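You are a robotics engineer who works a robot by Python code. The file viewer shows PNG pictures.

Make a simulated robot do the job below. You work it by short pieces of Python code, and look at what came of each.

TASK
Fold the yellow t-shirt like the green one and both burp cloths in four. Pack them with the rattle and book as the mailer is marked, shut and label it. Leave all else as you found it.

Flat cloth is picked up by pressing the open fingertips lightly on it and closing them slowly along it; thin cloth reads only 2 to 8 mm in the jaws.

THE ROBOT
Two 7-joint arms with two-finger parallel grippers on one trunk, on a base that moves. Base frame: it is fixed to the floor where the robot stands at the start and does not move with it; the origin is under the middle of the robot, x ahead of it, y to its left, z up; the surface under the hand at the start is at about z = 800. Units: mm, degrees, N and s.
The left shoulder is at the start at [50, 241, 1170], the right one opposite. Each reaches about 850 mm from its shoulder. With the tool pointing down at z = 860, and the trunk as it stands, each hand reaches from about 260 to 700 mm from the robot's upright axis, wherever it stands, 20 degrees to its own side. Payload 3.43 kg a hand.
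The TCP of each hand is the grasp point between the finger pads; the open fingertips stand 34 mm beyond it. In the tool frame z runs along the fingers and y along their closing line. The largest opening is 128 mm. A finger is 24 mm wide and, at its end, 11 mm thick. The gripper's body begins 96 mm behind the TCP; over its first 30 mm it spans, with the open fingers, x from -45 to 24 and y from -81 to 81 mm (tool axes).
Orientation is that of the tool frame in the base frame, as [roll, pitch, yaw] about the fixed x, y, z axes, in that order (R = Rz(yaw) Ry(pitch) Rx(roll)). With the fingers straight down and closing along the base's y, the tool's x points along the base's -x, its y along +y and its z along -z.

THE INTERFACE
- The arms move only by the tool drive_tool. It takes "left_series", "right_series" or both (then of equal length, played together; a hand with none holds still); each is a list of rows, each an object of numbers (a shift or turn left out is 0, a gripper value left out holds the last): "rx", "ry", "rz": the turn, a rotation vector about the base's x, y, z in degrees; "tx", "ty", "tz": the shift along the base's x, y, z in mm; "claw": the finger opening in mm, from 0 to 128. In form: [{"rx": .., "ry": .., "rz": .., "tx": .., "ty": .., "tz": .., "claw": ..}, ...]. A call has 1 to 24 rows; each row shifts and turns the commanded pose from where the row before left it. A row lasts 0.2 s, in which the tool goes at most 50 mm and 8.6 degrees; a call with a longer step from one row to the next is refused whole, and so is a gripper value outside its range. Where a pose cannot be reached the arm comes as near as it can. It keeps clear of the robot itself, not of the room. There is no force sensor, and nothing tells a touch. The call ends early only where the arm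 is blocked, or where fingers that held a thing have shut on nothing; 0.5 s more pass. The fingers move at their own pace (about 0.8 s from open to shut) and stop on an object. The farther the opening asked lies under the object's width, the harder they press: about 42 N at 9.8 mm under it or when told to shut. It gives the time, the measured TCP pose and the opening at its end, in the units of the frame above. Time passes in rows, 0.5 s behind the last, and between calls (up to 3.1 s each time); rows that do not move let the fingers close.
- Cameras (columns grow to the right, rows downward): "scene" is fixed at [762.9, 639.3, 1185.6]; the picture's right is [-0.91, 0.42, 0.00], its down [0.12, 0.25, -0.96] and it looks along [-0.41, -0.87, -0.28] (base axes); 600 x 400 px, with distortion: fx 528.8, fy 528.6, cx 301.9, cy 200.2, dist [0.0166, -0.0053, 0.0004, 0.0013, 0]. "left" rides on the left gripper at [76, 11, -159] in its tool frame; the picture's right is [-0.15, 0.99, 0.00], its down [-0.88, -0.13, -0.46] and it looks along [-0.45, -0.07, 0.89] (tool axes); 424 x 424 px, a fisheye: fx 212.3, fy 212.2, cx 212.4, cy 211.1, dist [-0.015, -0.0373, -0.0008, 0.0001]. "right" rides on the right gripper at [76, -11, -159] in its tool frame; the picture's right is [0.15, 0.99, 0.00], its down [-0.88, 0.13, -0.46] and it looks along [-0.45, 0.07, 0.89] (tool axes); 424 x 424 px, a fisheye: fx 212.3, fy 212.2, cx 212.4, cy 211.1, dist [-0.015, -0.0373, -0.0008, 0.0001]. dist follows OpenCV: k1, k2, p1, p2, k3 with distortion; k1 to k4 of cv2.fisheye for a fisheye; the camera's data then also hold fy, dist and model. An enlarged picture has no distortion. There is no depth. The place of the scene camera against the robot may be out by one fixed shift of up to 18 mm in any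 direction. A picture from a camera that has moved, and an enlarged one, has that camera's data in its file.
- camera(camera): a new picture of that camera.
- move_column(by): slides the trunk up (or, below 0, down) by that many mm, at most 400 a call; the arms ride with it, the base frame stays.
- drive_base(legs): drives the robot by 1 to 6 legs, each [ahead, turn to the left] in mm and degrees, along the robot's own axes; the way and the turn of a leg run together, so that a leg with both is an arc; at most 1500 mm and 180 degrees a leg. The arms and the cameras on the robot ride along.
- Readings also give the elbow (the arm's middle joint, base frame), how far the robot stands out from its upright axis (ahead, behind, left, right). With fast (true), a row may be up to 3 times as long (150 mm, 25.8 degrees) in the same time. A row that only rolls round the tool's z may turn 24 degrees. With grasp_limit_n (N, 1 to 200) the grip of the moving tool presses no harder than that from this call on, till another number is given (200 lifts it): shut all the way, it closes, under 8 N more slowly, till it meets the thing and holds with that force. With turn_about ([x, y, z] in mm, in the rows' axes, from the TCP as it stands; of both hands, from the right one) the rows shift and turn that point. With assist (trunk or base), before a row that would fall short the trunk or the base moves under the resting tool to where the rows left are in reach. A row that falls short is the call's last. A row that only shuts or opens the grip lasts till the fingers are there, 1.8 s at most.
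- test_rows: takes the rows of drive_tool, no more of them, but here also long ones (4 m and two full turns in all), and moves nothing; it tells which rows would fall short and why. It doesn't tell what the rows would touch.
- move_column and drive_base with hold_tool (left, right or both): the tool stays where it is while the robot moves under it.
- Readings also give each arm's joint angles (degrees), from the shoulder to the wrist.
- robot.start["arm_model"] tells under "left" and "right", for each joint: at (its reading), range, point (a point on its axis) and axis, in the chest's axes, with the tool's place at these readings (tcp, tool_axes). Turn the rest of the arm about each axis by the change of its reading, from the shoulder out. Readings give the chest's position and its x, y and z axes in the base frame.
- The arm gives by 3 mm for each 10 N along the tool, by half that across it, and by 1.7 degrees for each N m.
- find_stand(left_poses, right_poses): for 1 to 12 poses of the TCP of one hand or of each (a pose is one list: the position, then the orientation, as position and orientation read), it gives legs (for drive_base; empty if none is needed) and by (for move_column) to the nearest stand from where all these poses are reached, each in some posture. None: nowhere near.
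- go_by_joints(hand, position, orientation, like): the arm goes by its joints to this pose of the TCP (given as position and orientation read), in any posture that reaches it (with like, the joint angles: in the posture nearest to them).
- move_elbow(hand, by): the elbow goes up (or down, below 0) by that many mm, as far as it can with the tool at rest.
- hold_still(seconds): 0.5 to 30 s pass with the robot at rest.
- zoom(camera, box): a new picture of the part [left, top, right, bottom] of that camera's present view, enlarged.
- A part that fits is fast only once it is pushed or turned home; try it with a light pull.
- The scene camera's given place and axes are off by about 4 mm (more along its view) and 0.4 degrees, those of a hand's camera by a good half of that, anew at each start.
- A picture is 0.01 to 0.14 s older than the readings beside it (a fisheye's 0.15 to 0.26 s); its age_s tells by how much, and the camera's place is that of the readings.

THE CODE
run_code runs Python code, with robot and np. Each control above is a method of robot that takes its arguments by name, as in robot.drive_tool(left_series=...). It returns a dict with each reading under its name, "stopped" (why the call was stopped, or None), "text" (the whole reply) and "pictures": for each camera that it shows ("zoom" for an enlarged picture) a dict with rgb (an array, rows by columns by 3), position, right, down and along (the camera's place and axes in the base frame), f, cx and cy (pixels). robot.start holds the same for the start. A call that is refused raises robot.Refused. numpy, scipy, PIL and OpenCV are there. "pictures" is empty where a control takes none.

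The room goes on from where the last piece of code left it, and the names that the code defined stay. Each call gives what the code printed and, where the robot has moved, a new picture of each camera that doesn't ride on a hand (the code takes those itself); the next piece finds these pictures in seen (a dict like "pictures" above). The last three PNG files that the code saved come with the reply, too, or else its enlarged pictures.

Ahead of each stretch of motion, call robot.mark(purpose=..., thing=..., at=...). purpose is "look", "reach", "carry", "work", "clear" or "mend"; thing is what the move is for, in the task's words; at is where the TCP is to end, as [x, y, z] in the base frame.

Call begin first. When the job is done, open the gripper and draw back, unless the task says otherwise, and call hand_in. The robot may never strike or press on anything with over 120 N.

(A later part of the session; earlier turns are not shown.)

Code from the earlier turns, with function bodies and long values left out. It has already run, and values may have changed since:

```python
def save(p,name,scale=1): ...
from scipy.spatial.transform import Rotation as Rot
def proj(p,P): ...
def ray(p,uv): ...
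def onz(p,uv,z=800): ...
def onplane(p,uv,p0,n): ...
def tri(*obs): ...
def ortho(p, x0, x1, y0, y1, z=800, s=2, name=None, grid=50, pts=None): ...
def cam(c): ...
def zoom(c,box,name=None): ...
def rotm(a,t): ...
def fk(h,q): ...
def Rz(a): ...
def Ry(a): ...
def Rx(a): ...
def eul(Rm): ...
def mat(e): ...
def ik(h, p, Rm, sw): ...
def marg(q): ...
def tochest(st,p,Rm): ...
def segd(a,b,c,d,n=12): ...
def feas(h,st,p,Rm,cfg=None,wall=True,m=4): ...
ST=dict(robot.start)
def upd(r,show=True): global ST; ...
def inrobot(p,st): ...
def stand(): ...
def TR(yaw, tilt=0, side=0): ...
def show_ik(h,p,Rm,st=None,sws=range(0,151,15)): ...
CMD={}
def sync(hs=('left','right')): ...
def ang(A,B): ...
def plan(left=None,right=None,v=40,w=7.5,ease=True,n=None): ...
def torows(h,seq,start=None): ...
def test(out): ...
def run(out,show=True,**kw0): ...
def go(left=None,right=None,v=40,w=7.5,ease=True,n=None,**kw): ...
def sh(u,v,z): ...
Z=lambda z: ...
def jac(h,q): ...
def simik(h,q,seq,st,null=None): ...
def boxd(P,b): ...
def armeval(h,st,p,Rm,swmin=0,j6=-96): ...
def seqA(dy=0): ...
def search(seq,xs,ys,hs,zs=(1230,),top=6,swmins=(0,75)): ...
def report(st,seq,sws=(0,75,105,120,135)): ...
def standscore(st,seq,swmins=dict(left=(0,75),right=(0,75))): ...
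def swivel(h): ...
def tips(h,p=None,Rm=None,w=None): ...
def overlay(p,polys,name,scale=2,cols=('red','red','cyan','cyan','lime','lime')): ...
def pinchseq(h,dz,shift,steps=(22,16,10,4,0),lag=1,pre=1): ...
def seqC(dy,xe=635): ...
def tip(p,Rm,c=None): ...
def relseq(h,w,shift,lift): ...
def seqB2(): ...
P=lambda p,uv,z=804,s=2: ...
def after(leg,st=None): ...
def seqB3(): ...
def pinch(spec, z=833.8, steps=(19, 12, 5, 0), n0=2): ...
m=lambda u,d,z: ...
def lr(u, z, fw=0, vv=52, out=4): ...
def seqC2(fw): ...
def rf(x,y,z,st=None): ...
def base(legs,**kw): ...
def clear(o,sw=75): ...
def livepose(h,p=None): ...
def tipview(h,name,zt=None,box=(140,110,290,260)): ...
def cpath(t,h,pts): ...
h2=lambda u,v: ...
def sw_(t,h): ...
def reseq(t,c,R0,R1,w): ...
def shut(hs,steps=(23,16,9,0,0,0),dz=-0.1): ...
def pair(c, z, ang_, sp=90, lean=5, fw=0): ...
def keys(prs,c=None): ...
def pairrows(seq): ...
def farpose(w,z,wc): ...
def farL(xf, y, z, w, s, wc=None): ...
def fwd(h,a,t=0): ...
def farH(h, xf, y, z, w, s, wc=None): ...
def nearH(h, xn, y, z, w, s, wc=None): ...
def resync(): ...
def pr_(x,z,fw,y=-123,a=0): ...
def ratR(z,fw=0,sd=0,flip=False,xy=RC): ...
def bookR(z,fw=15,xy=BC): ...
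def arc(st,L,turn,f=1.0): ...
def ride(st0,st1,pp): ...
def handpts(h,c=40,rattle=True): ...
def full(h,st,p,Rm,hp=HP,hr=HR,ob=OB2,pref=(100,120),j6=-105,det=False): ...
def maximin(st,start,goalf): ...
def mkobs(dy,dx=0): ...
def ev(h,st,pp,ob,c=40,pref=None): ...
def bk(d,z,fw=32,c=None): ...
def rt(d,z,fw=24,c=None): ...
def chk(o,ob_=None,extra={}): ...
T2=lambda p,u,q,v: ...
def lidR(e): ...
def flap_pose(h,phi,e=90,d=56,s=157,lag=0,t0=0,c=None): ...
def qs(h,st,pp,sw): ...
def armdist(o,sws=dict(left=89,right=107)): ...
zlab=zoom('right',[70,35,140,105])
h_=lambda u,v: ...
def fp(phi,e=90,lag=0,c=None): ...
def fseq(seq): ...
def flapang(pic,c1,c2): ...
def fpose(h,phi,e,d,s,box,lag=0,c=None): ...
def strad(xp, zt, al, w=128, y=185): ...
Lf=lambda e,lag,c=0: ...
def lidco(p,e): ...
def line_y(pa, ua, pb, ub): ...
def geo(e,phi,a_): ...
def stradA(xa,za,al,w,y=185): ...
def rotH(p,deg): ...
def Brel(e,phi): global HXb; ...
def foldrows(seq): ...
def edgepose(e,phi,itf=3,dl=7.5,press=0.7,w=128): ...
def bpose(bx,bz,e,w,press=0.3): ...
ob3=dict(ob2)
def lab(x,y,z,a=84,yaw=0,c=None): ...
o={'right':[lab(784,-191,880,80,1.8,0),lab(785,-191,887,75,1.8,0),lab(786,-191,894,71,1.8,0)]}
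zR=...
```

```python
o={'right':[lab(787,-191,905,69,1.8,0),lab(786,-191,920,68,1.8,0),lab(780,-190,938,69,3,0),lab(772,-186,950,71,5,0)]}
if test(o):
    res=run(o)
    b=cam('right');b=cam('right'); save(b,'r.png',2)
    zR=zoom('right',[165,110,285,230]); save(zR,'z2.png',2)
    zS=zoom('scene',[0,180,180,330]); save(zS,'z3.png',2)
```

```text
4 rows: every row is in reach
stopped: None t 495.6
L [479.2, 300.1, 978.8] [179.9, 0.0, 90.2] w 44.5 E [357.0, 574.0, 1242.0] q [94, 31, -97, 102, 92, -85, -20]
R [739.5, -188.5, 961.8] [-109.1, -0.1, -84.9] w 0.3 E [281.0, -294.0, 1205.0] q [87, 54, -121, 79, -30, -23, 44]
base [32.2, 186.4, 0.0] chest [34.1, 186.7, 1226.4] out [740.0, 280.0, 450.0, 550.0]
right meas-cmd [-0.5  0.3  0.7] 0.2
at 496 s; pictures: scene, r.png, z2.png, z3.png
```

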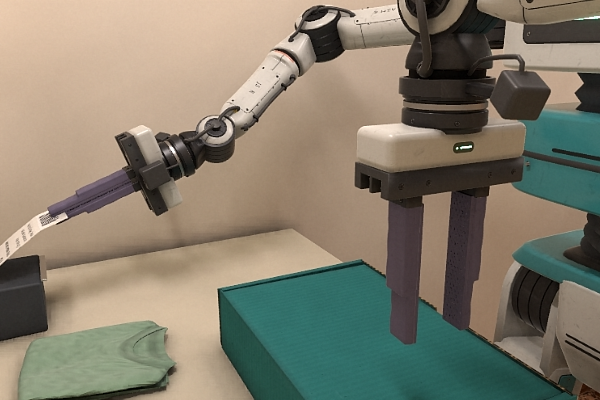

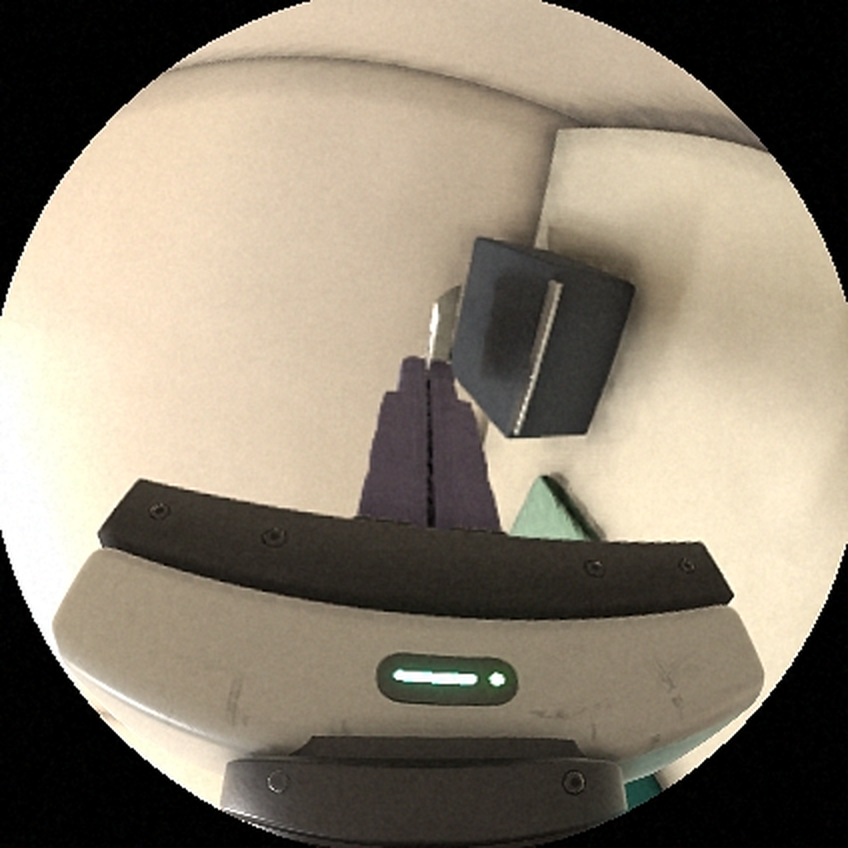

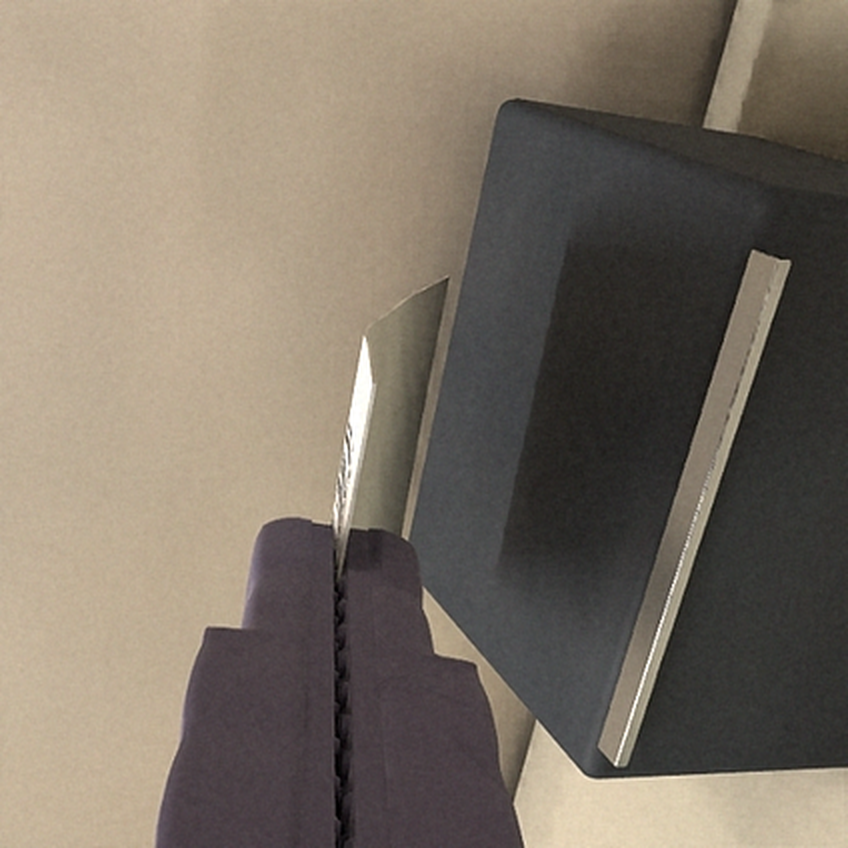

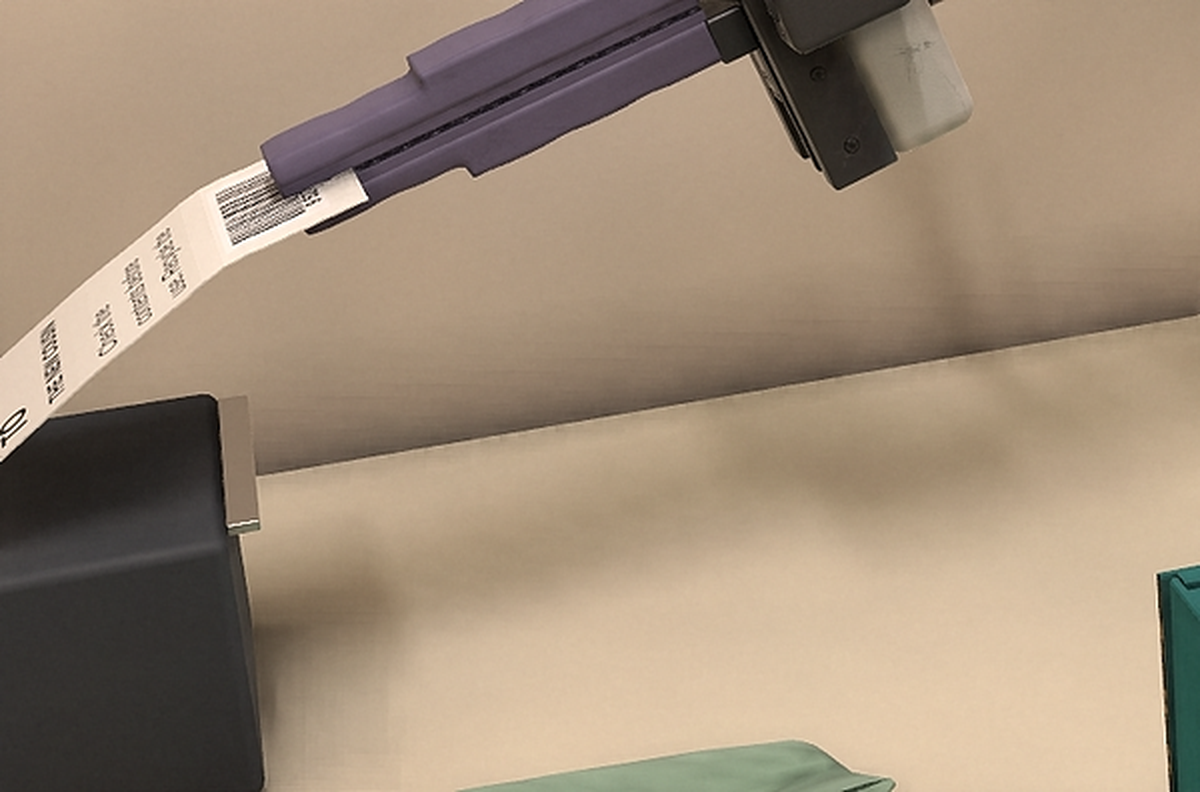

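```python
Rk=[lab(748,-95,972,76,25,0),lab(680,15,975,80,47,0),lab(585,100,968,82,69,0),lab(479,134,950,82,90,0)]
o=plan(right=Rk,v=44,w=8); chk(o,ob3); o['left']=[tuple(CMD['left'])]*len(o['right']); armdist(o); o.pop('left')
print(len(o['right']),[qs('right',stand(),r_,115) for r_ in o['right'][::3]],qs('right',stand(),lab(479,133,898,82,90),115))
if test(o):
    robot.mark(purpose="carry", thing="label", at=np.round(lab(479,133,898,82,90)[0]).tolist())
    res=run(o)
    a=cam('left'); b=cam('right');a=cam('left'); b=cam('right'); save(a,'l.png',2); save(b,'r.png',2)
    zS=zoom('scene',[220,200,460,360]); save(zS,'z3.png',2)
```

```text
right [(36, 'rwall', 27), (34, 'rwall', 27), (34, 'rwall', 27), (35, 'rwall', 27), (36, 'rwall', 27), (38, 'rwall', 27), (40, 'rwall', 27), (45, 'rwall', 27), (51, 'rwall', 27), (40, 'box', 14), (29, 'box', 14), (24, 'box', 14)]
between arms [409, 400, 382, 361, 337, 302, 260, 219, 187, 164, 152, 152]
12 [[85, 55, -119, 79, -39, -20, 49], [85, 55, -119, 82, -100, -21, 100], [83, 53, -120, 86, -132, -32, 122], [81, 51, -120, 87, -155, -45, 134]] [70, 46, -116, 79, -166, -55, 134]
12 rows: every row is in reach
stopped: None t 498.7
L [479.1, 300.0, 978.8] [179.9, 0.0, 90.2] w 44.5 E [357.0, 573.0, 1246.0] q [95, 31, -98, 102, 93, -84, -20]
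R [477.8, 100.2, 954.8] [-98.1, -0.1, 0.0] w 0.3 E [316.0, -261.0, 1208.0] q [89, 44, -136, 88, -150, -55, 127]
base [32.2, 186.4, 0.0] chest [34.1, 186.6, 1226.1] out [540.0, 280.0, 450.0, 520.0]
right meas-cmd [-1.2 -0.1  0.1] 0.1
at 499 s; pictures: scene, l.png, r.png, z3.png
```

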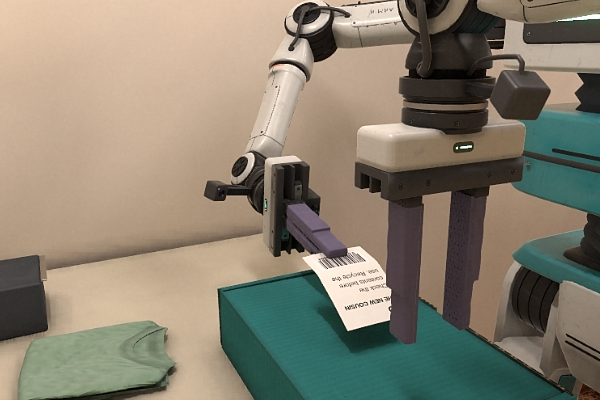

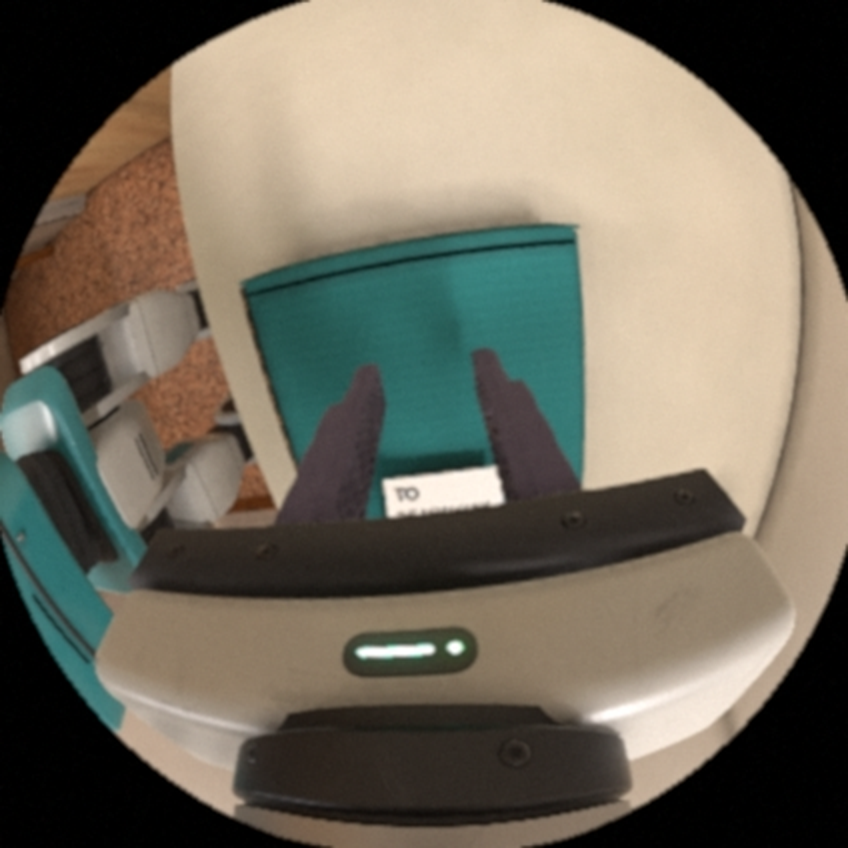

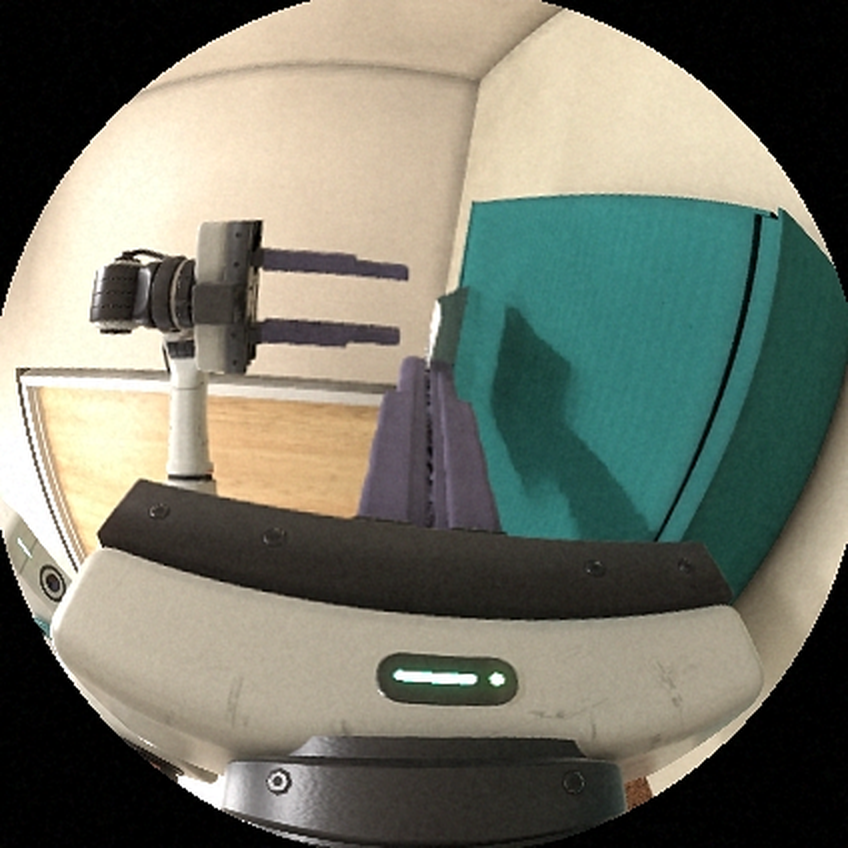

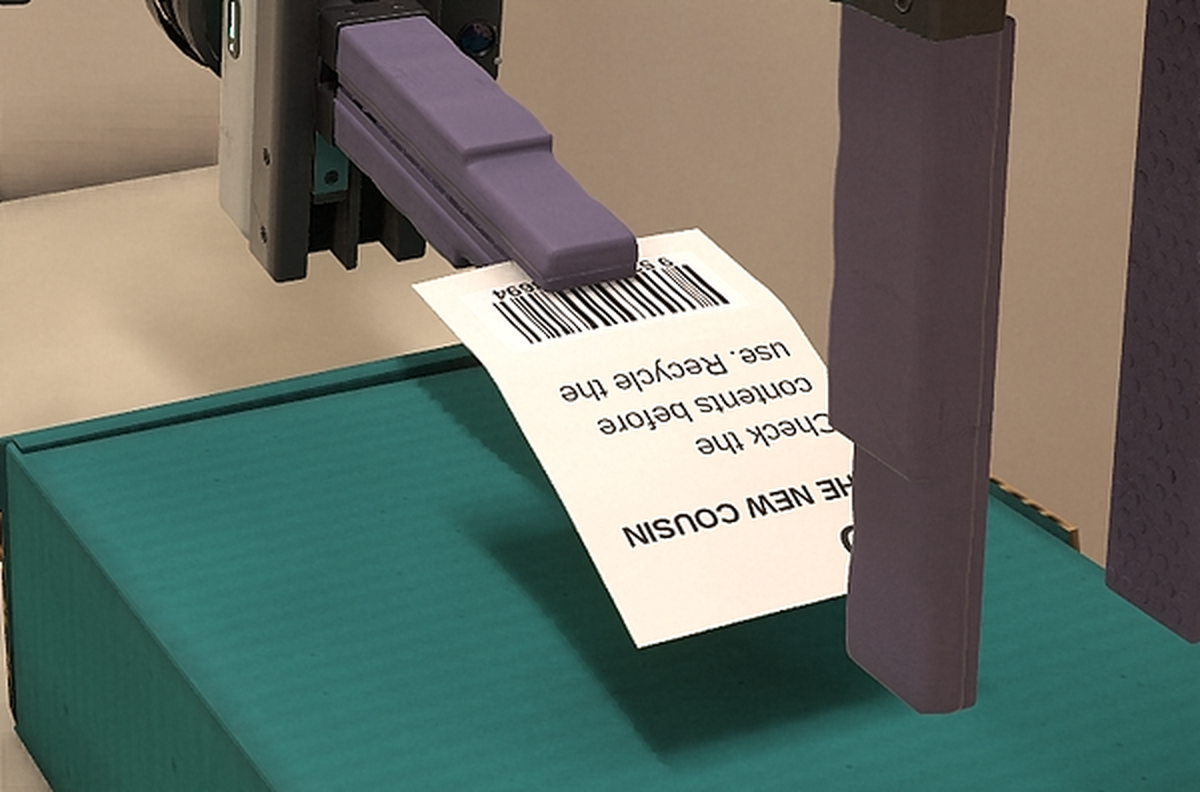

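```python
print('far corner (back)',tri((a,h_(497,465)),(zS,h_(638,647))),tri((a,h_(497,465)),(b,h_(467,286))))
print('right wall top outer',P(b,(779,208),884),P(b,(757,330),884),P(b,(700,500),884),'left back',P(b,(473,201),884))
print('scene backR',onz(zS,h_(4,438),884).round(1))
```

```text
far corner (back) (array([516.3, 220. , 906.5]), array([0.1, 0.1])) (array([515.4, 224.7, 913.8]), array([0.2, 0.2]))
right wall top outer [590.4  17.4 884. ] [551.4  18.6 884. ] [497.1  15.1 884. ] left back [584.7 369.5 884. ]
scene backR [594.5  22.7 884. ]
at 499 s; pictures: none, as the robot has not moved
```

```python
LP=lambda y,z,w=44,x=478: tip((x,y,z),TR(-90),w)
o={'right':[lab(479,137,943,82,90,0),lab(479,140.5,932,82,90,0),lab(479,140.5,923,82,90,0),lab(479,137.5,914,82,90,0),lab(479,134.8,905,82,90,0),lab(479,133,898.5,82,90,0)],
   'left':[LP(296,945),LP(283,944),LP(263,940),LP(241,931),LP(223,918),LP(216,905)]}
armdist(o)
if test(o):
    res=run(o)
    a=cam('left'); b=cam('right');a=cam('left'); b=cam('right'); save(a,'l.png',2); save(b,'r.png',2)
    zS=zoom('scene',[220,200,460,360]); save(zS,'z3.png',2)
```

```text
between arms [146, 130, 111, 93, 78, 72]
6 rows: every row is in reach
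stopped: None t 500.5
L [477.4, 215.9, 939.5] [179.9, 0.0, 90.2] w 44.5 E [386.0, 498.0, 1225.0] q [90, 16, -100, 93, 90, -80, -14]
R [478.2, 99.2, 904.0] [-98.1, -0.1, 0.0] w 0.3 E [325.0, -244.0, 1172.0] q [81, 40, -135, 80, -148, -59, 123]
base [32.2, 186.4, 0.0] chest [34.0, 186.6, 1225.6] out [540.0, 280.0, 370.0, 500.0]
right meas-cmd [-0.8 -0.1  0.8] 0.1
left meas-cmd [-0.6 -0.1  0.5] 0.2
at 501 s; pictures: scene, l.png, r.png, z3.png
```

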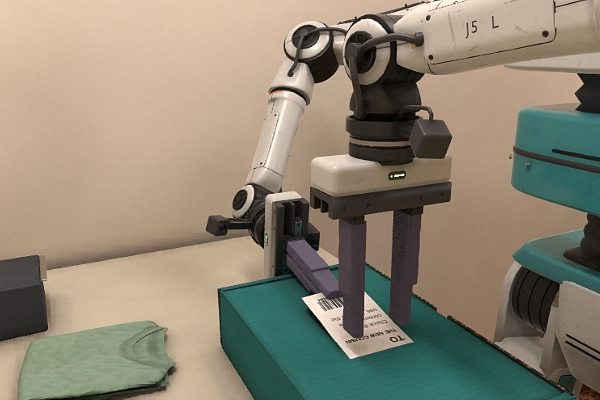

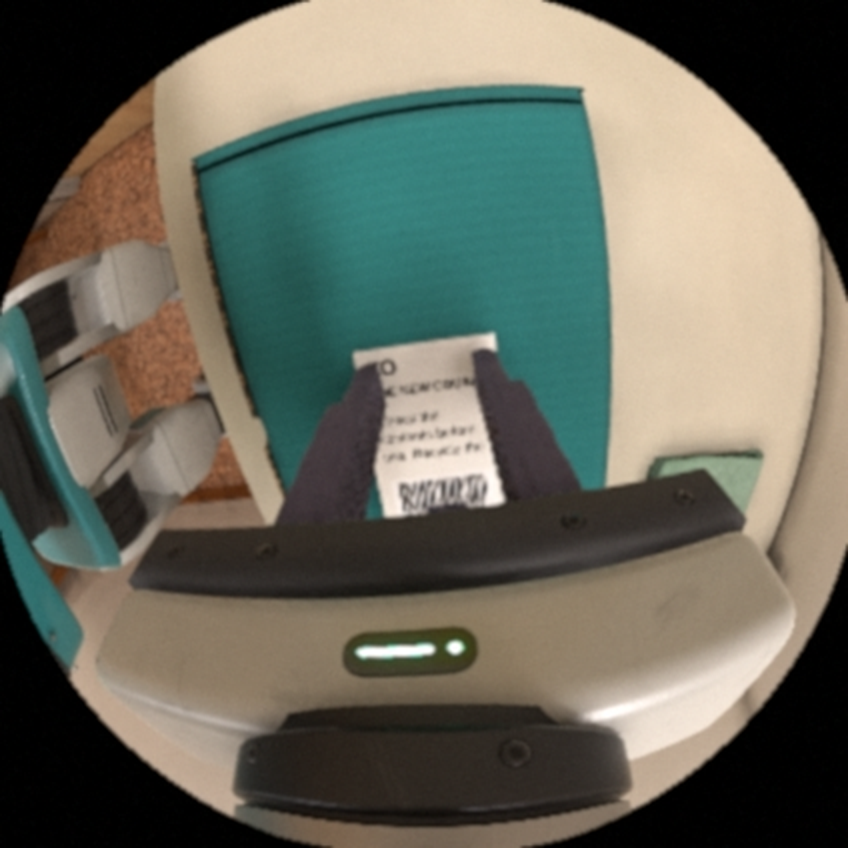

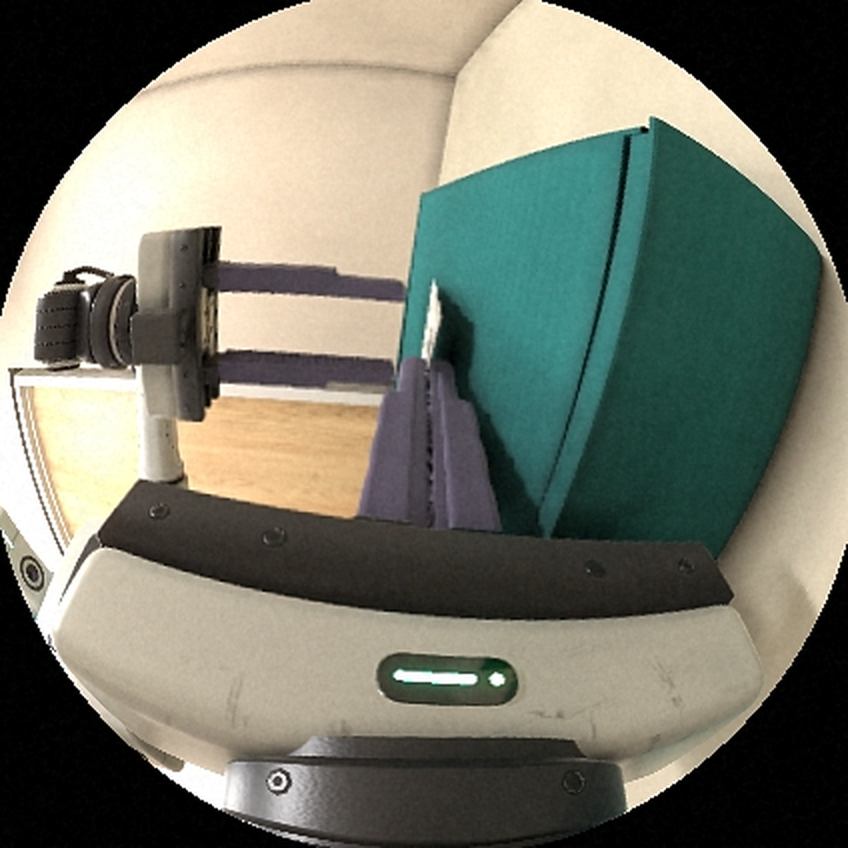

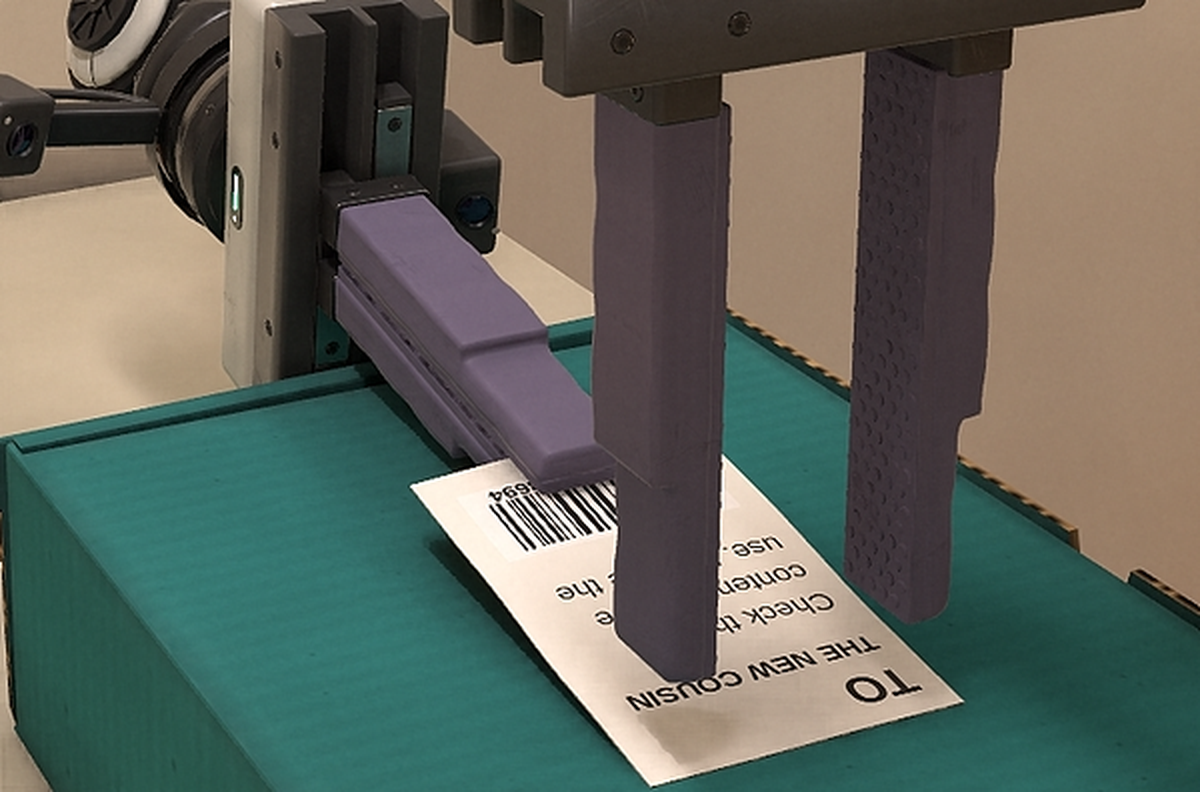

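```python
print(P(a,(353,352),885),P(a,(496,334),885))
robot.mark(purpose="work", thing="label", at=[478,217,916])
res=run({'left':[LP(217,894),LP(217,886),LP(217,882)]})
if not res['stopped']:
    robot.mark(purpose="clear", thing="label", at=[479,50,915])
    res=run({'right':[lab(479,133,899.5,82,90,8)]})
    if not res['stopped']:
        res=run({'right':[lab(479,126,900.5,82,90,8),lab(479,112,902,82,90,8),lab(479,92,906,81,90,8)]})
a=cam('left'); b=cam('right');a=cam('left'); b=cam('right'); save(a,'l.png',2); save(b,'r.png',2)
zS=zoom('scene',[220,220,460,380]); save(zS,'z3.png',2)
```

```text
[441.9 230.  885. ] [517.9 229.1 885. ]
stopped: None t 501.5
L [476.9, 217.2, 918.9] [179.7, 0.0, 90.2] w 44.5 E [385.0, 498.0, 1213.0] q [88, 16, -101, 92, 88, -79, -14]
R [478.0, 99.4, 904.3] [-98.1, -0.2, 0.0] w 0.3 E [325.0, -244.0, 1172.0] q [81, 40, -135, 80, -148, -59, 123]
base [32.2, 186.4, 0.1] chest [33.4, 186.7, 1225.8] out [540.0, 280.0, 370.0, 500.0]
left meas-cmd [-1.1  0.2  2.9] 0.4
stopped: None t 503.0
L [477.0, 217.2, 918.8] [179.6, 0.0, 90.2] w 44.5 E [385.0, 498.0, 1213.0] q [88, 16, -101, 92, 88, -79, -14]
R [478.5, 99.7, 904.8] [-98.1, -0.2, 0.0] w 8.6 E [326.0, -244.0, 1172.0] q [81, 40, -135, 80, -148, -59, 123]
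base [32.2, 186.4, 0.0] chest [33.4, 186.7, 1225.6] out [540.0, 280.0, 370.0, 500.0]
right meas-cmd [-0.5  0.4  0.6] 0.2
stopped: None t 504.1
L [477.0, 217.2, 918.8] [179.6, 0.0, 90.3] w 44.5 E [385.0, 498.0, 1213.0] q [88, 16, -101, 92, 88, -79, -14]
R [479.1, 58.6, 912.0] [-99.0, 0.0, -0.1] w 8.6 E [314.0, -261.0, 1185.0] q [84, 44, -138, 79, -151, -63, 125]
base [32.2, 186.4, 0.0] chest [33.4, 186.7, 1225.6] out [540.0, 280.0, 370.0, 520.0]
right meas-cmd [0.1 0.2 0.7] 0.1
at 504 s; pictures: scene, l.png, r.png, z3.png
```

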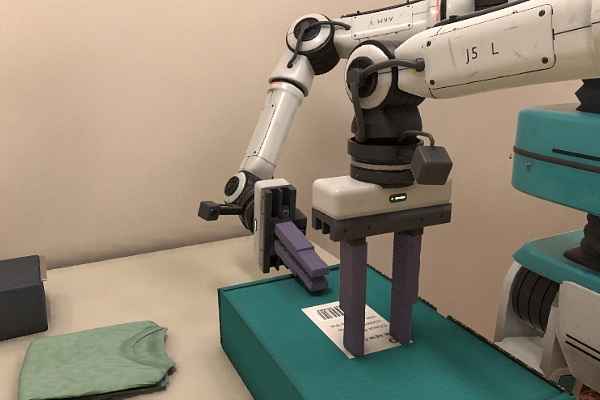

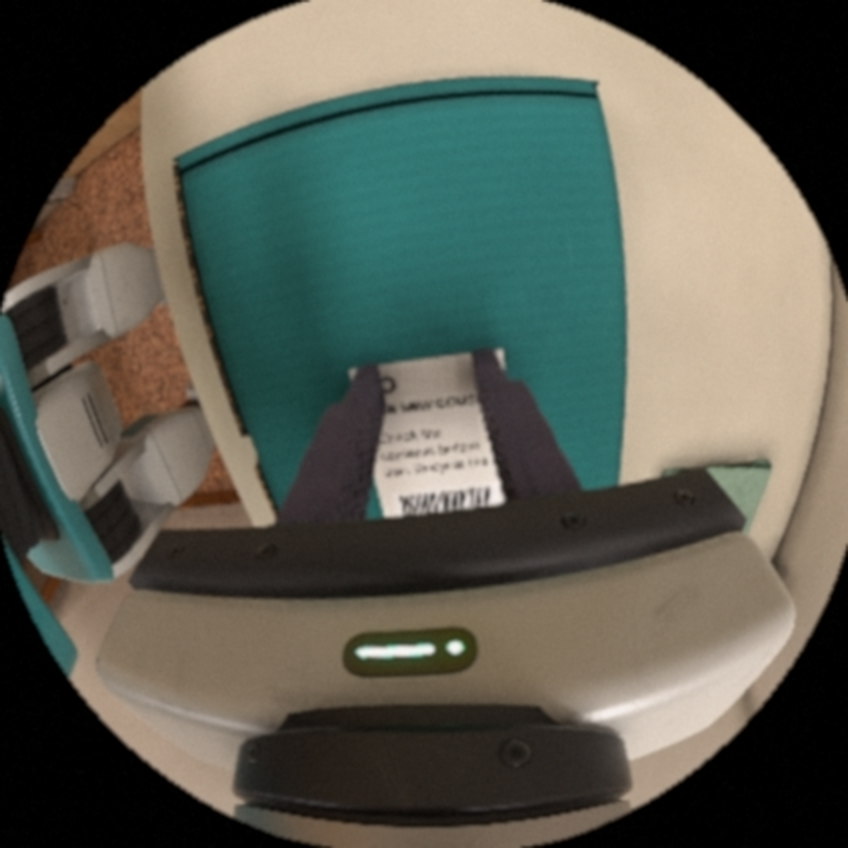

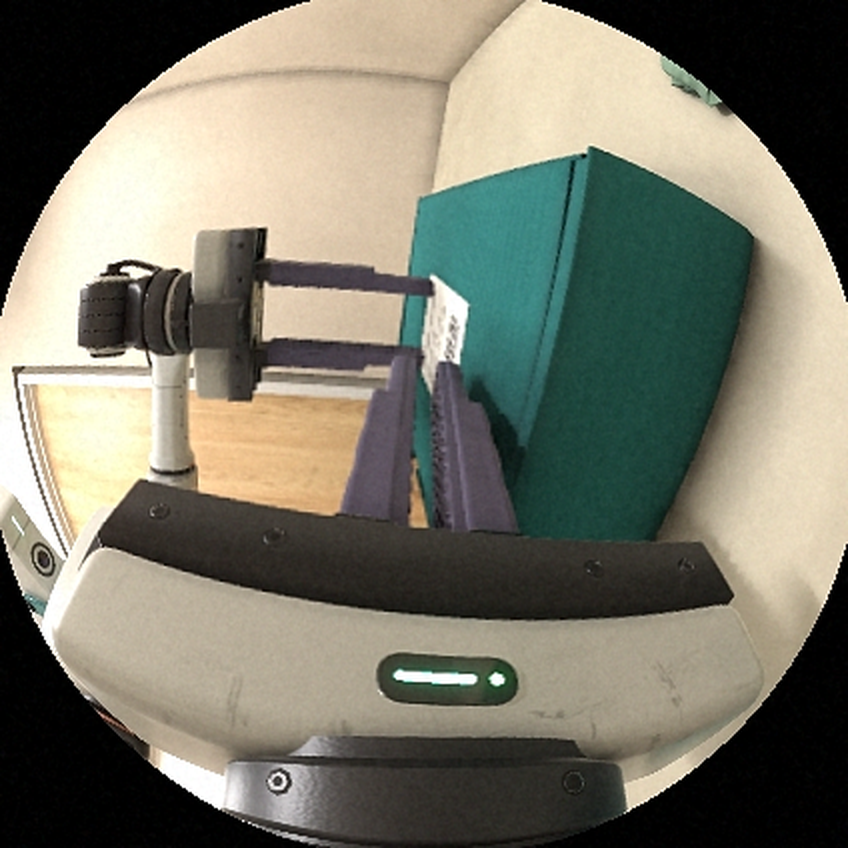

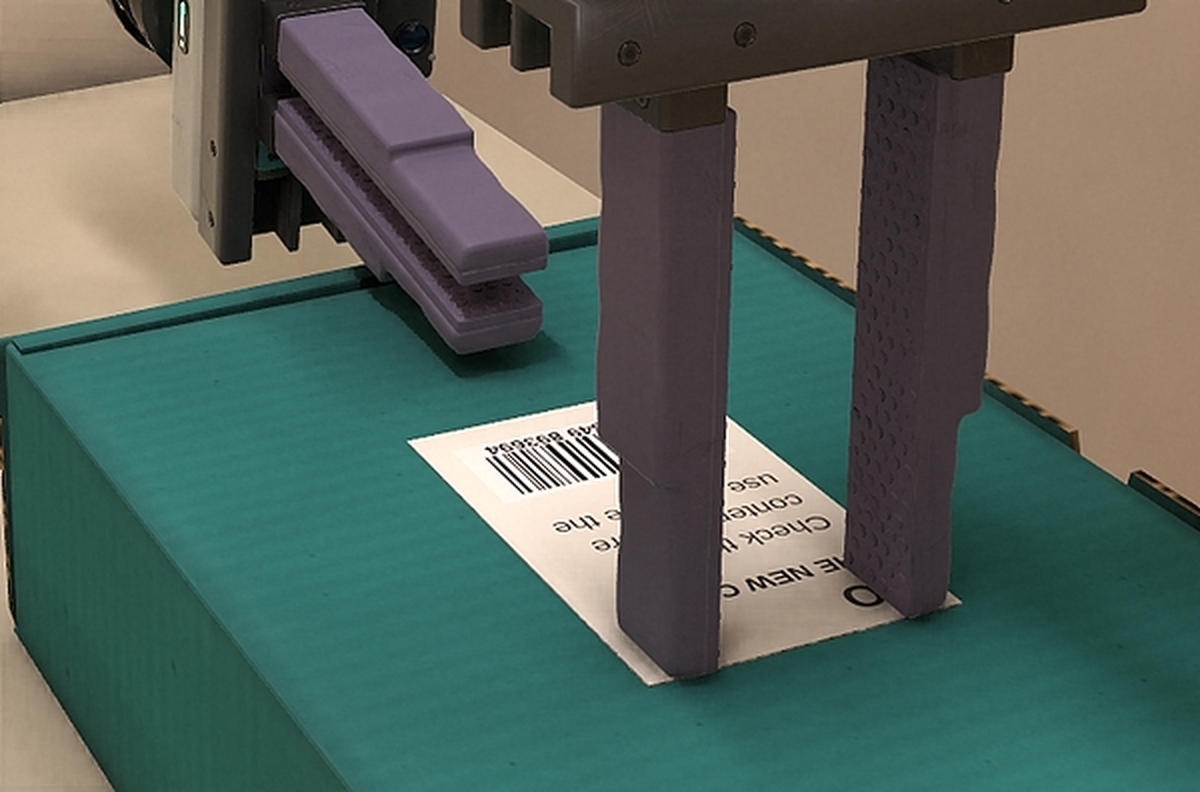

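```python
ys=np.r_[212,np.linspace(201,133,7),127]
Lw=[LP(y,882.6) for y in ys]
oR=plan(right=[lab(479,70,935,79,88,8),lab(478,45,1000,72,82,20)],n=len(Lw))
o={'left':Lw,'right':oR['right']}; chk({'right':o['right']},ob3); armdist(o)
if test(o):
    robot.mark(purpose="work", thing="label", at=np.round(Lw[-1][0]).tolist())
    res=run(o)
    a=cam('left'); b=cam('right');a=cam('left'); b=cam('right'); save(a,'l.png',2); save(b,'r.png',2)
    zS=zoom('scene',[220,220,460,380]); save(zS,'z3.png',2)
```

```text
right [(3, 'box', 2), (14, 'box', 1), (26, 'box', 1), (26, 'rwall', 27), (19, 'rwall', 27), -999, (50, 'rwall', 27), (34, 'rwall', 27), (22, 'rwall', 27)]
between arms [107, 103, 95, 83, 72, 60, 48, 36, 29]
9 rows: right hand would fall short: row 9 (row 9: joint 3, 5 at its end (1 is at the shoulder); short by 3.0 mm and 0.0 degrees; another posture of the arm reaches the last pose; with assist the robot looks for a place from which the rows are in reach)
at 504 s; pictures: scene
```

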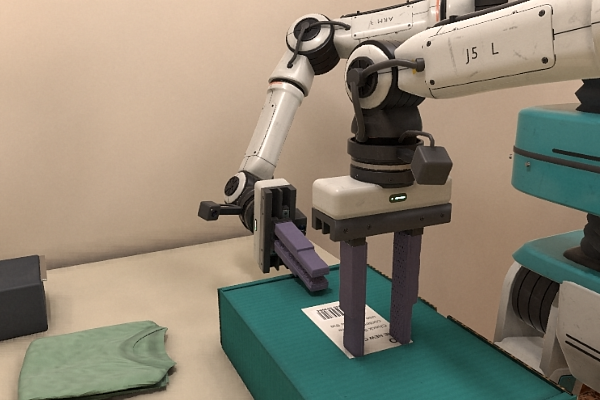

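```python
print(CMD)
p=cam('scene'); save(p,'s.png',2)
p=cam('left'); p=cam('left'); save(p,'l.png',2)
p=cam('right'); p=cam('right'); save(p,'r.png',2)
```

```text
{'left': [array([478., 217., 916.]), array([[-1.11022302e-16,  1.00000000e+00,  0.00000000e+00],
       [ 1.00000000e+00,  1.11022302e-16,  0.00000000e+00],
       [ 0.00000000e+00,  0.00000000e+00, -1.00000000e+00]]), 44], 'right': [array([479.        ,  58.41859642, 911.31877181]), array([[ 1.00000000e+00, -1.28390017e-16,  1.09655434e-16],
       [-1.28390017e-16, -1.56434465e-01,  9.87688341e-01],
       [-1.09655434e-16, -9.87688341e-01, -1.56434465e-01]]), 8]}
at 504 s; pictures: s.png, l.png, r.png
```

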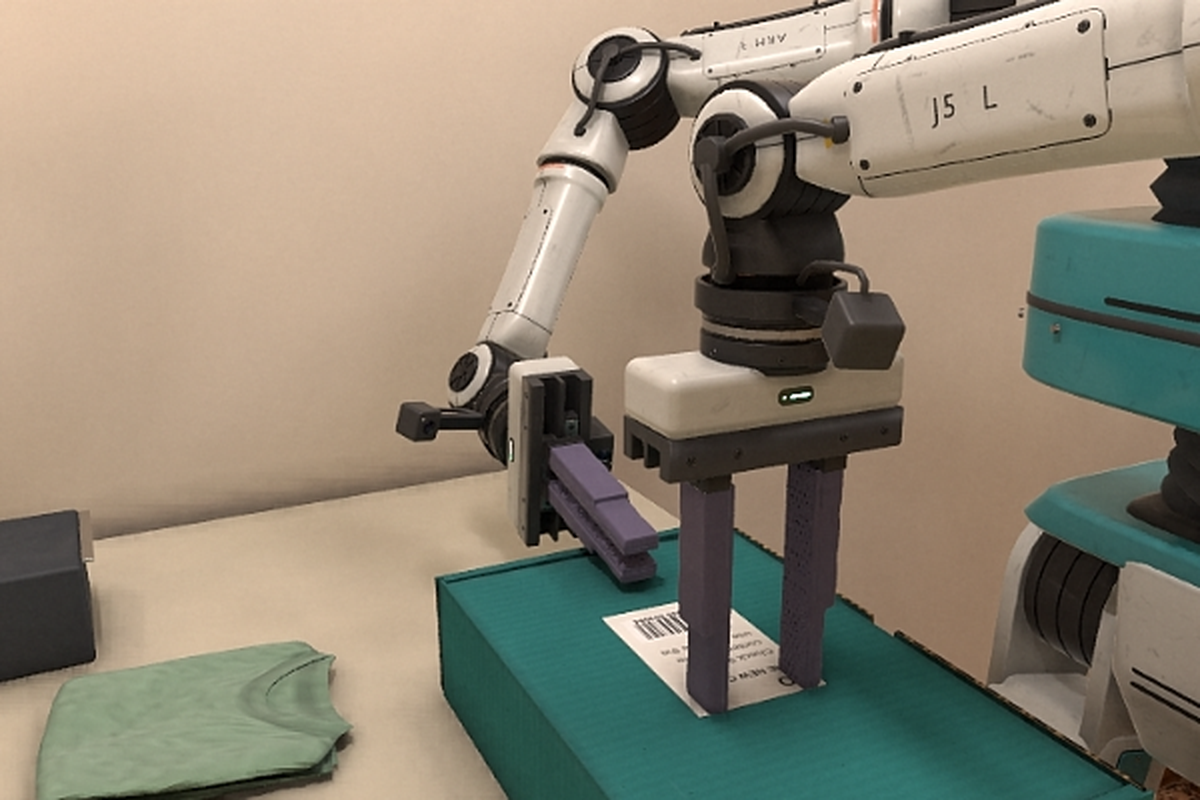

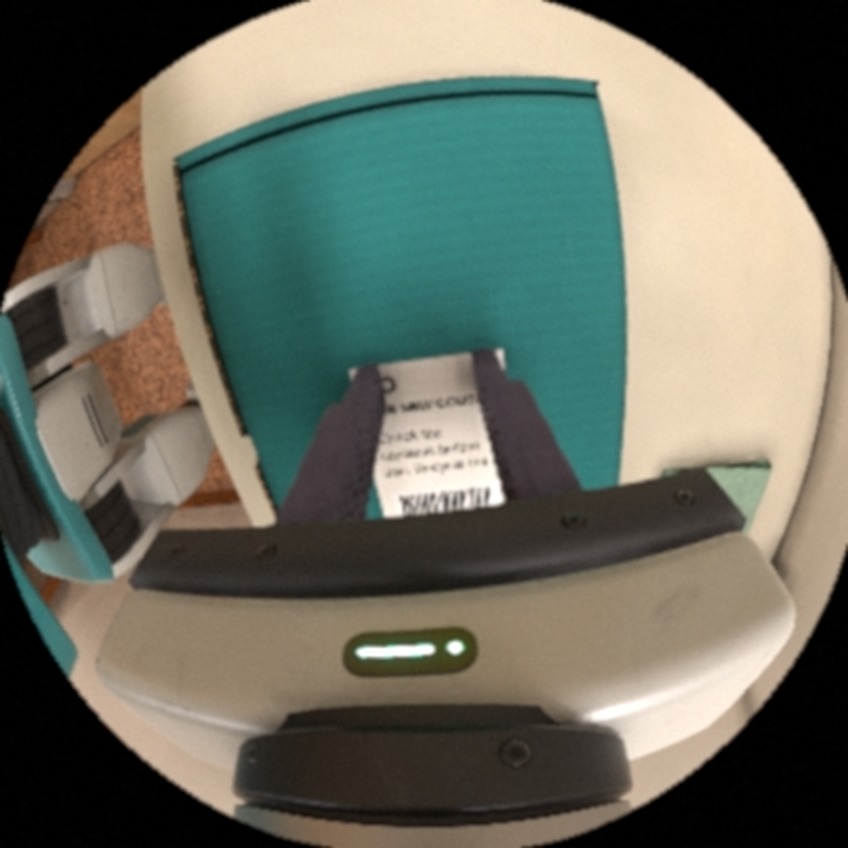

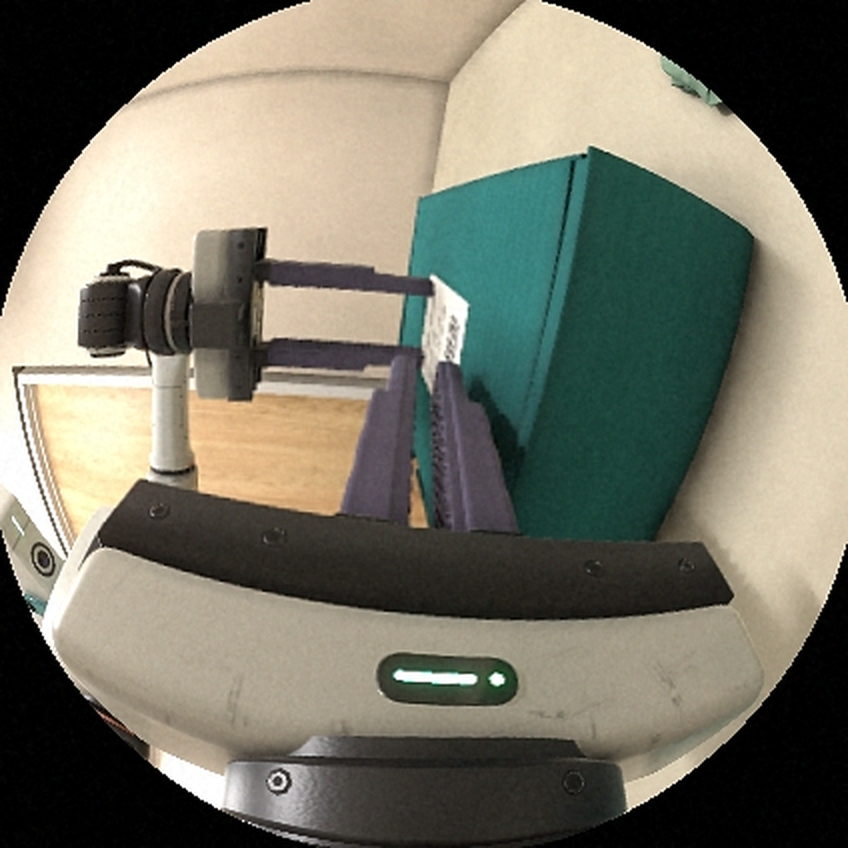

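```python
print(swivel('right'), ST['right_joints'] if 'right_joints' in ST else [k for k in ST])
cands={
'A':[lab(482,66,935,74,82,20), lab(490,10,1000,55,60,50)],
'B':[lab(486,66,930,72,80,20), lab(495,-10,985,50,50,50)],
'C':[lab(486,70,930,70,86,20), lab(490,10,985,40,70,50)],
'D':[lab(490,64,930,76,76,20), lab(510,-20,1000,60,40,50)],
}
for k,c in cands.items():
    o=plan(right=c,v=35,w=6)
    print(k,[qs('right',stand(),pp,110) for pp in c]);test(o);chk(o,ob3)
```

```text
133 ['stopped', 'text', 't', 'left_position', 'left_orientation', 'left_width', 'left_joint angles', 'left_elbow', 'right_position', 'right_orientation', 'right_width', 'right_joint angles', 'right_elbow', 'trunk travel left (down, up)', 'robot x, y, heading', 'stands out', 'chest position', 'chest axes', 'pictures', 'arm_model', "left joints allow a turn about the tool's z of", "right joints allow a turn about the tool's z of", 'left hand out of reach, approached as far as the arm can', 'stopped in row 8 (right hand)', 'stopped in row 1 (right hand)']
A [[74, 63, -110, 95, 180, -45, 149], [134, 75, -154, 122, 137, -19, -148]]
8 rows: right hand would fall short: row 5, 6, 7, 8 (row 5: joint 3, 5 at its end (1 is at the shoulder); short by 12.0 mm and 4.0 degrees; another posture of the arm reaches the last pose; with assist the robot looks for a place from which the rows are in reach)
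right [(5, 'box', 1), (19, 'box', 0), (31, 'box', 0), (10, 'rwall', 27), (-8, 'rwall', 27), (-15, 'rwall', 27), (-18, 'rwall', 27), (-18, 'rwall', 27)]
B [[75, 64, -111, 97, 179, -41, 150], [139, 75, -159, 127, 97, -17, -103]]
10 rows: right hand would fall short: row 6, 7, 8, 9, 10 (row 6: joint 3, 5 at its end (1 is at the shoulder); short by 11.0 mm and 4.0 degrees; another posture of the arm reaches the last pose; with assist the robot looks for a place from which the rows are in reach)
right [(3, 'box', 1), (12, 'box', 0), (19, 'box', 0), (22, 'rwall', 27), (-2, 'rwall', 27), (-11, 'rwall', 27), (-15, 'rwall', 27), (-18, 'rwall', 27), (-19, 'rwall', 27), (-19, 'rwall', 27)]
C [[78, 60, -112, 92, 174, -47, 154], [124, 66, -138, 115, 125, -37, -135]]
9 rows: right hand would fall short: row 4, 5, 6, 7, 8, 9 (row 4: joint 3, 5 at its end (1 is at the shoulder); short by 6.0 mm and 2.0 degrees; another posture of the arm reaches the last pose; with assist the robot looks for a place from which the rows are in reach)
right [(4, 'box', 0), (14, 'box', 0), (23, 'box', 0), (19, 'rwall', 27), (3, 'rwall', 27), (0, 'rwall', 27), (-1, 'rwall', 27), (-1, 'rwall', 27), (0, 'rwall', 27)]
D [[70, 65, -108, 97, -174, -40, 142], [147, 79, -172, 132, 27, -9, -34]]
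11 rows: right hand would fall short: row 9, 10, 11 (row 9: joint 3, 5 at its end (1 is at the shoulder); short by 8.0 mm and 2.0 degrees; another posture of the arm reaches the last pose; with assist the robot looks for a place from which the rows are in reach)
right [(1, 'box', 1), (9, 'box', 0), (16, 'box', 0), (14, 'rwall', 27), (6, 'rwall', 27), (-5, 'rwall', 27), (-14, 'rwall', 41), (-19, 'rwall', 27), (-21, 'rwall', 27), (-23, 'rwall', 27), (-23, 'rwall', 27)]
at 504 s; pictures: scene
```

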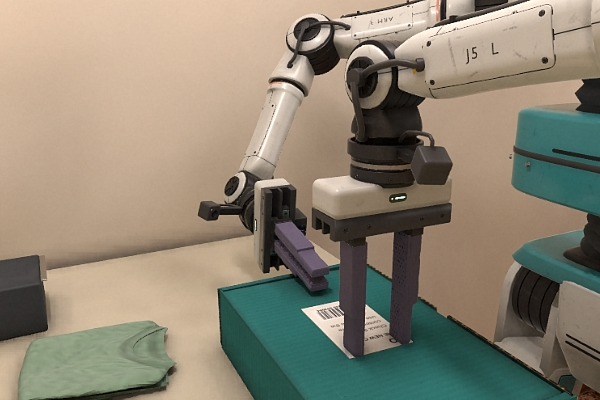

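```python
from scipy.optimize import minimize
def fkj(h,q):
    am=robot.start['arm_model'][h];R=np.eye(3);t=np.zeros(3);Ps=[]
    for i in range(7):
        pt=np.array(am['point'][i]);ax=np.array(am['axis'][i]);ax=ax/np.linalg.norm(ax)
        Ps.append(R@pt+t)
        Ri=Rot.from_rotvec(ax*np.radians(q[i]-am['at'][i])).as_matrix()
        t=R@(pt-Ri@pt)+t;R=R@Ri
    st=stand();Q=Rz(st[2]);o_=np.array([st[0],st[1],st[3]])
    return Q@(R@np.array(am['tcp'])+t)+o_,Q@R@np.array(am['tool_axes']).T,np.array(Ps)@Q.T+o_
q0=np.array(ST['right_joint angles'])
p,R,Ps=fkj('right',q0);print(p.round(),ST['right_position'],ang(R,mat(ST['right_orientation'])),Ps.round())
hp,hr=handpts('right',50,False)
def cost(dq,show=False):
    c=(dq**2).sum()*0.01
    pen=0
    for s in (0.25,0.5,0.75,1):
        q=q0+s*dq;p,R,Ps=fkj('right',q);pts=hp@R.T+p
        pen+=max(0,-300-Ps[3,1])**2+max(0,-300-Ps[5,1])**2
        pen+=10*(max(0,-136+ -2*(1-s)-q[2])**2+max(0,-145-6*(1-s)-q[4])**2+max(0,q[5]+40)**2+max(0,q[6]-150)**2)
        pen+=max(0,8+20*s-(boxd(pts,ob3['box'])-hr).min())**2
    zb=(pts[:,2]-hr).min();ym=(pts[:,1]+hr).max()
    pen+=max(0,935-zb)**2+max(0,ym-15)**2
    if show: print(q.round(),p.round(),R[:,2].round(2),R[:,0].round(2),'zb',zb,'ym',ym,Ps[3].round(),Ps[5].round(),pen)
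    return c+pen
best=None
rng=np.random.default_rng(0)
for i in range(8):
    r=minimize(cost,rng.normal(0,10,7),method='BFGS');
    cost(r.x,True)
    if best is None or r.fun<best.fun: best=r
```

```text
[479.  58. 912.] [479.1, 58.6, 912.0] 0.13278427971470969 [[  84.   10. 1226.]
 [  84.  -54. 1226.]
 [ 151. -119. 1218.]
 [ 313. -261. 1185.]
 [ 375. -244. 1110.]
 [ 479. -175.  949.]
 [ 479. -120.  940.]]
[  95.   54. -131.   74. -145.  -66.  125.] [ 593.  -22. 1073.] [0.27 0.96 0.03] [ 0.92 -0.27  0.27] zb 996.1973200368996 ym 15.00759617072725 [ 281. -295. 1230.] [ 528. -249. 1065.] 0.004171074018380671
[  95.   54. -131.   74. -145.  -66.  125.] [ 593.  -22. 1073.] [0.27 0.96 0.03] [ 0.92 -0.27  0.27] zb 996.1972680306611 ym 15.007596302273178 [ 281. -295. 1230.] [ 528. -249. 1065.] 0.004171138666929136
[  95.   54. -131.   74. -145.  -66.  125.] [ 593.  -22. 1073.] [0.27 0.96 0.03] [ 0.92 -0.27  0.27] zb 996.1972509450849 ym 15.007595812930955 [ 281. -295. 1230.] [ 528. -249. 1065.] 0.004171123940114884
[  95.   54. -131.   74. -145.  -66.  125.] [ 593.  -22. 1073.] [0.27 0.96 0.03] [ 0.92 -0.27  0.27] zb 996.1972441238856 ym 15.007596662825406 [ 281. -295. 1230.] [ 528. -249. 1065.] 0.004171154825955941
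[  95.   54. -131.   74. -145.  -66.  125.] [ 593.  -22. 1073.] [0.27 0.96 0.03] [ 0.92 -0.27  0.27] zb 996.197287332576 ym 15.007597041697121 [ 281. -295. 1230.] [ 528. -249. 1065.] 0.004171160907311038
[  95.   54. -131.   74. -145.  -66.  125.] [ 593.  -22. 1073.] [0.27 0.96 0.03] [ 0.92 -0.27  0.27] zb 996.1974036211157 ym 15.007596472877847 [ 281. -295. 1230.] [ 528. -249. 1065.] 0.0041713597367136444
[  95.   54. -131.   74. -145.  -66.  125.] [ 593.  -22. 1073.] [0.27 0.96 0.03] [ 0.92 -0.27  0.27] zb 996.1973578722984 ym 15.007596577634573 [ 281. -295. 1230.] [ 528. -249. 1065.] 0.004171176524530587
[  95.   54. -131.   74. -145.  -66.  125.] [ 593.  -22. 1073.] [0.27 0.96 0.03] [ 0.92 -0.27  0.27] zb 996.1974141244082 ym 15.007595991964589 [ 281. -295. 1230.] [ 528. -249. 1065.] 0.004171163357842815
at 504 s; pictures: none, as the robot has not moved
```

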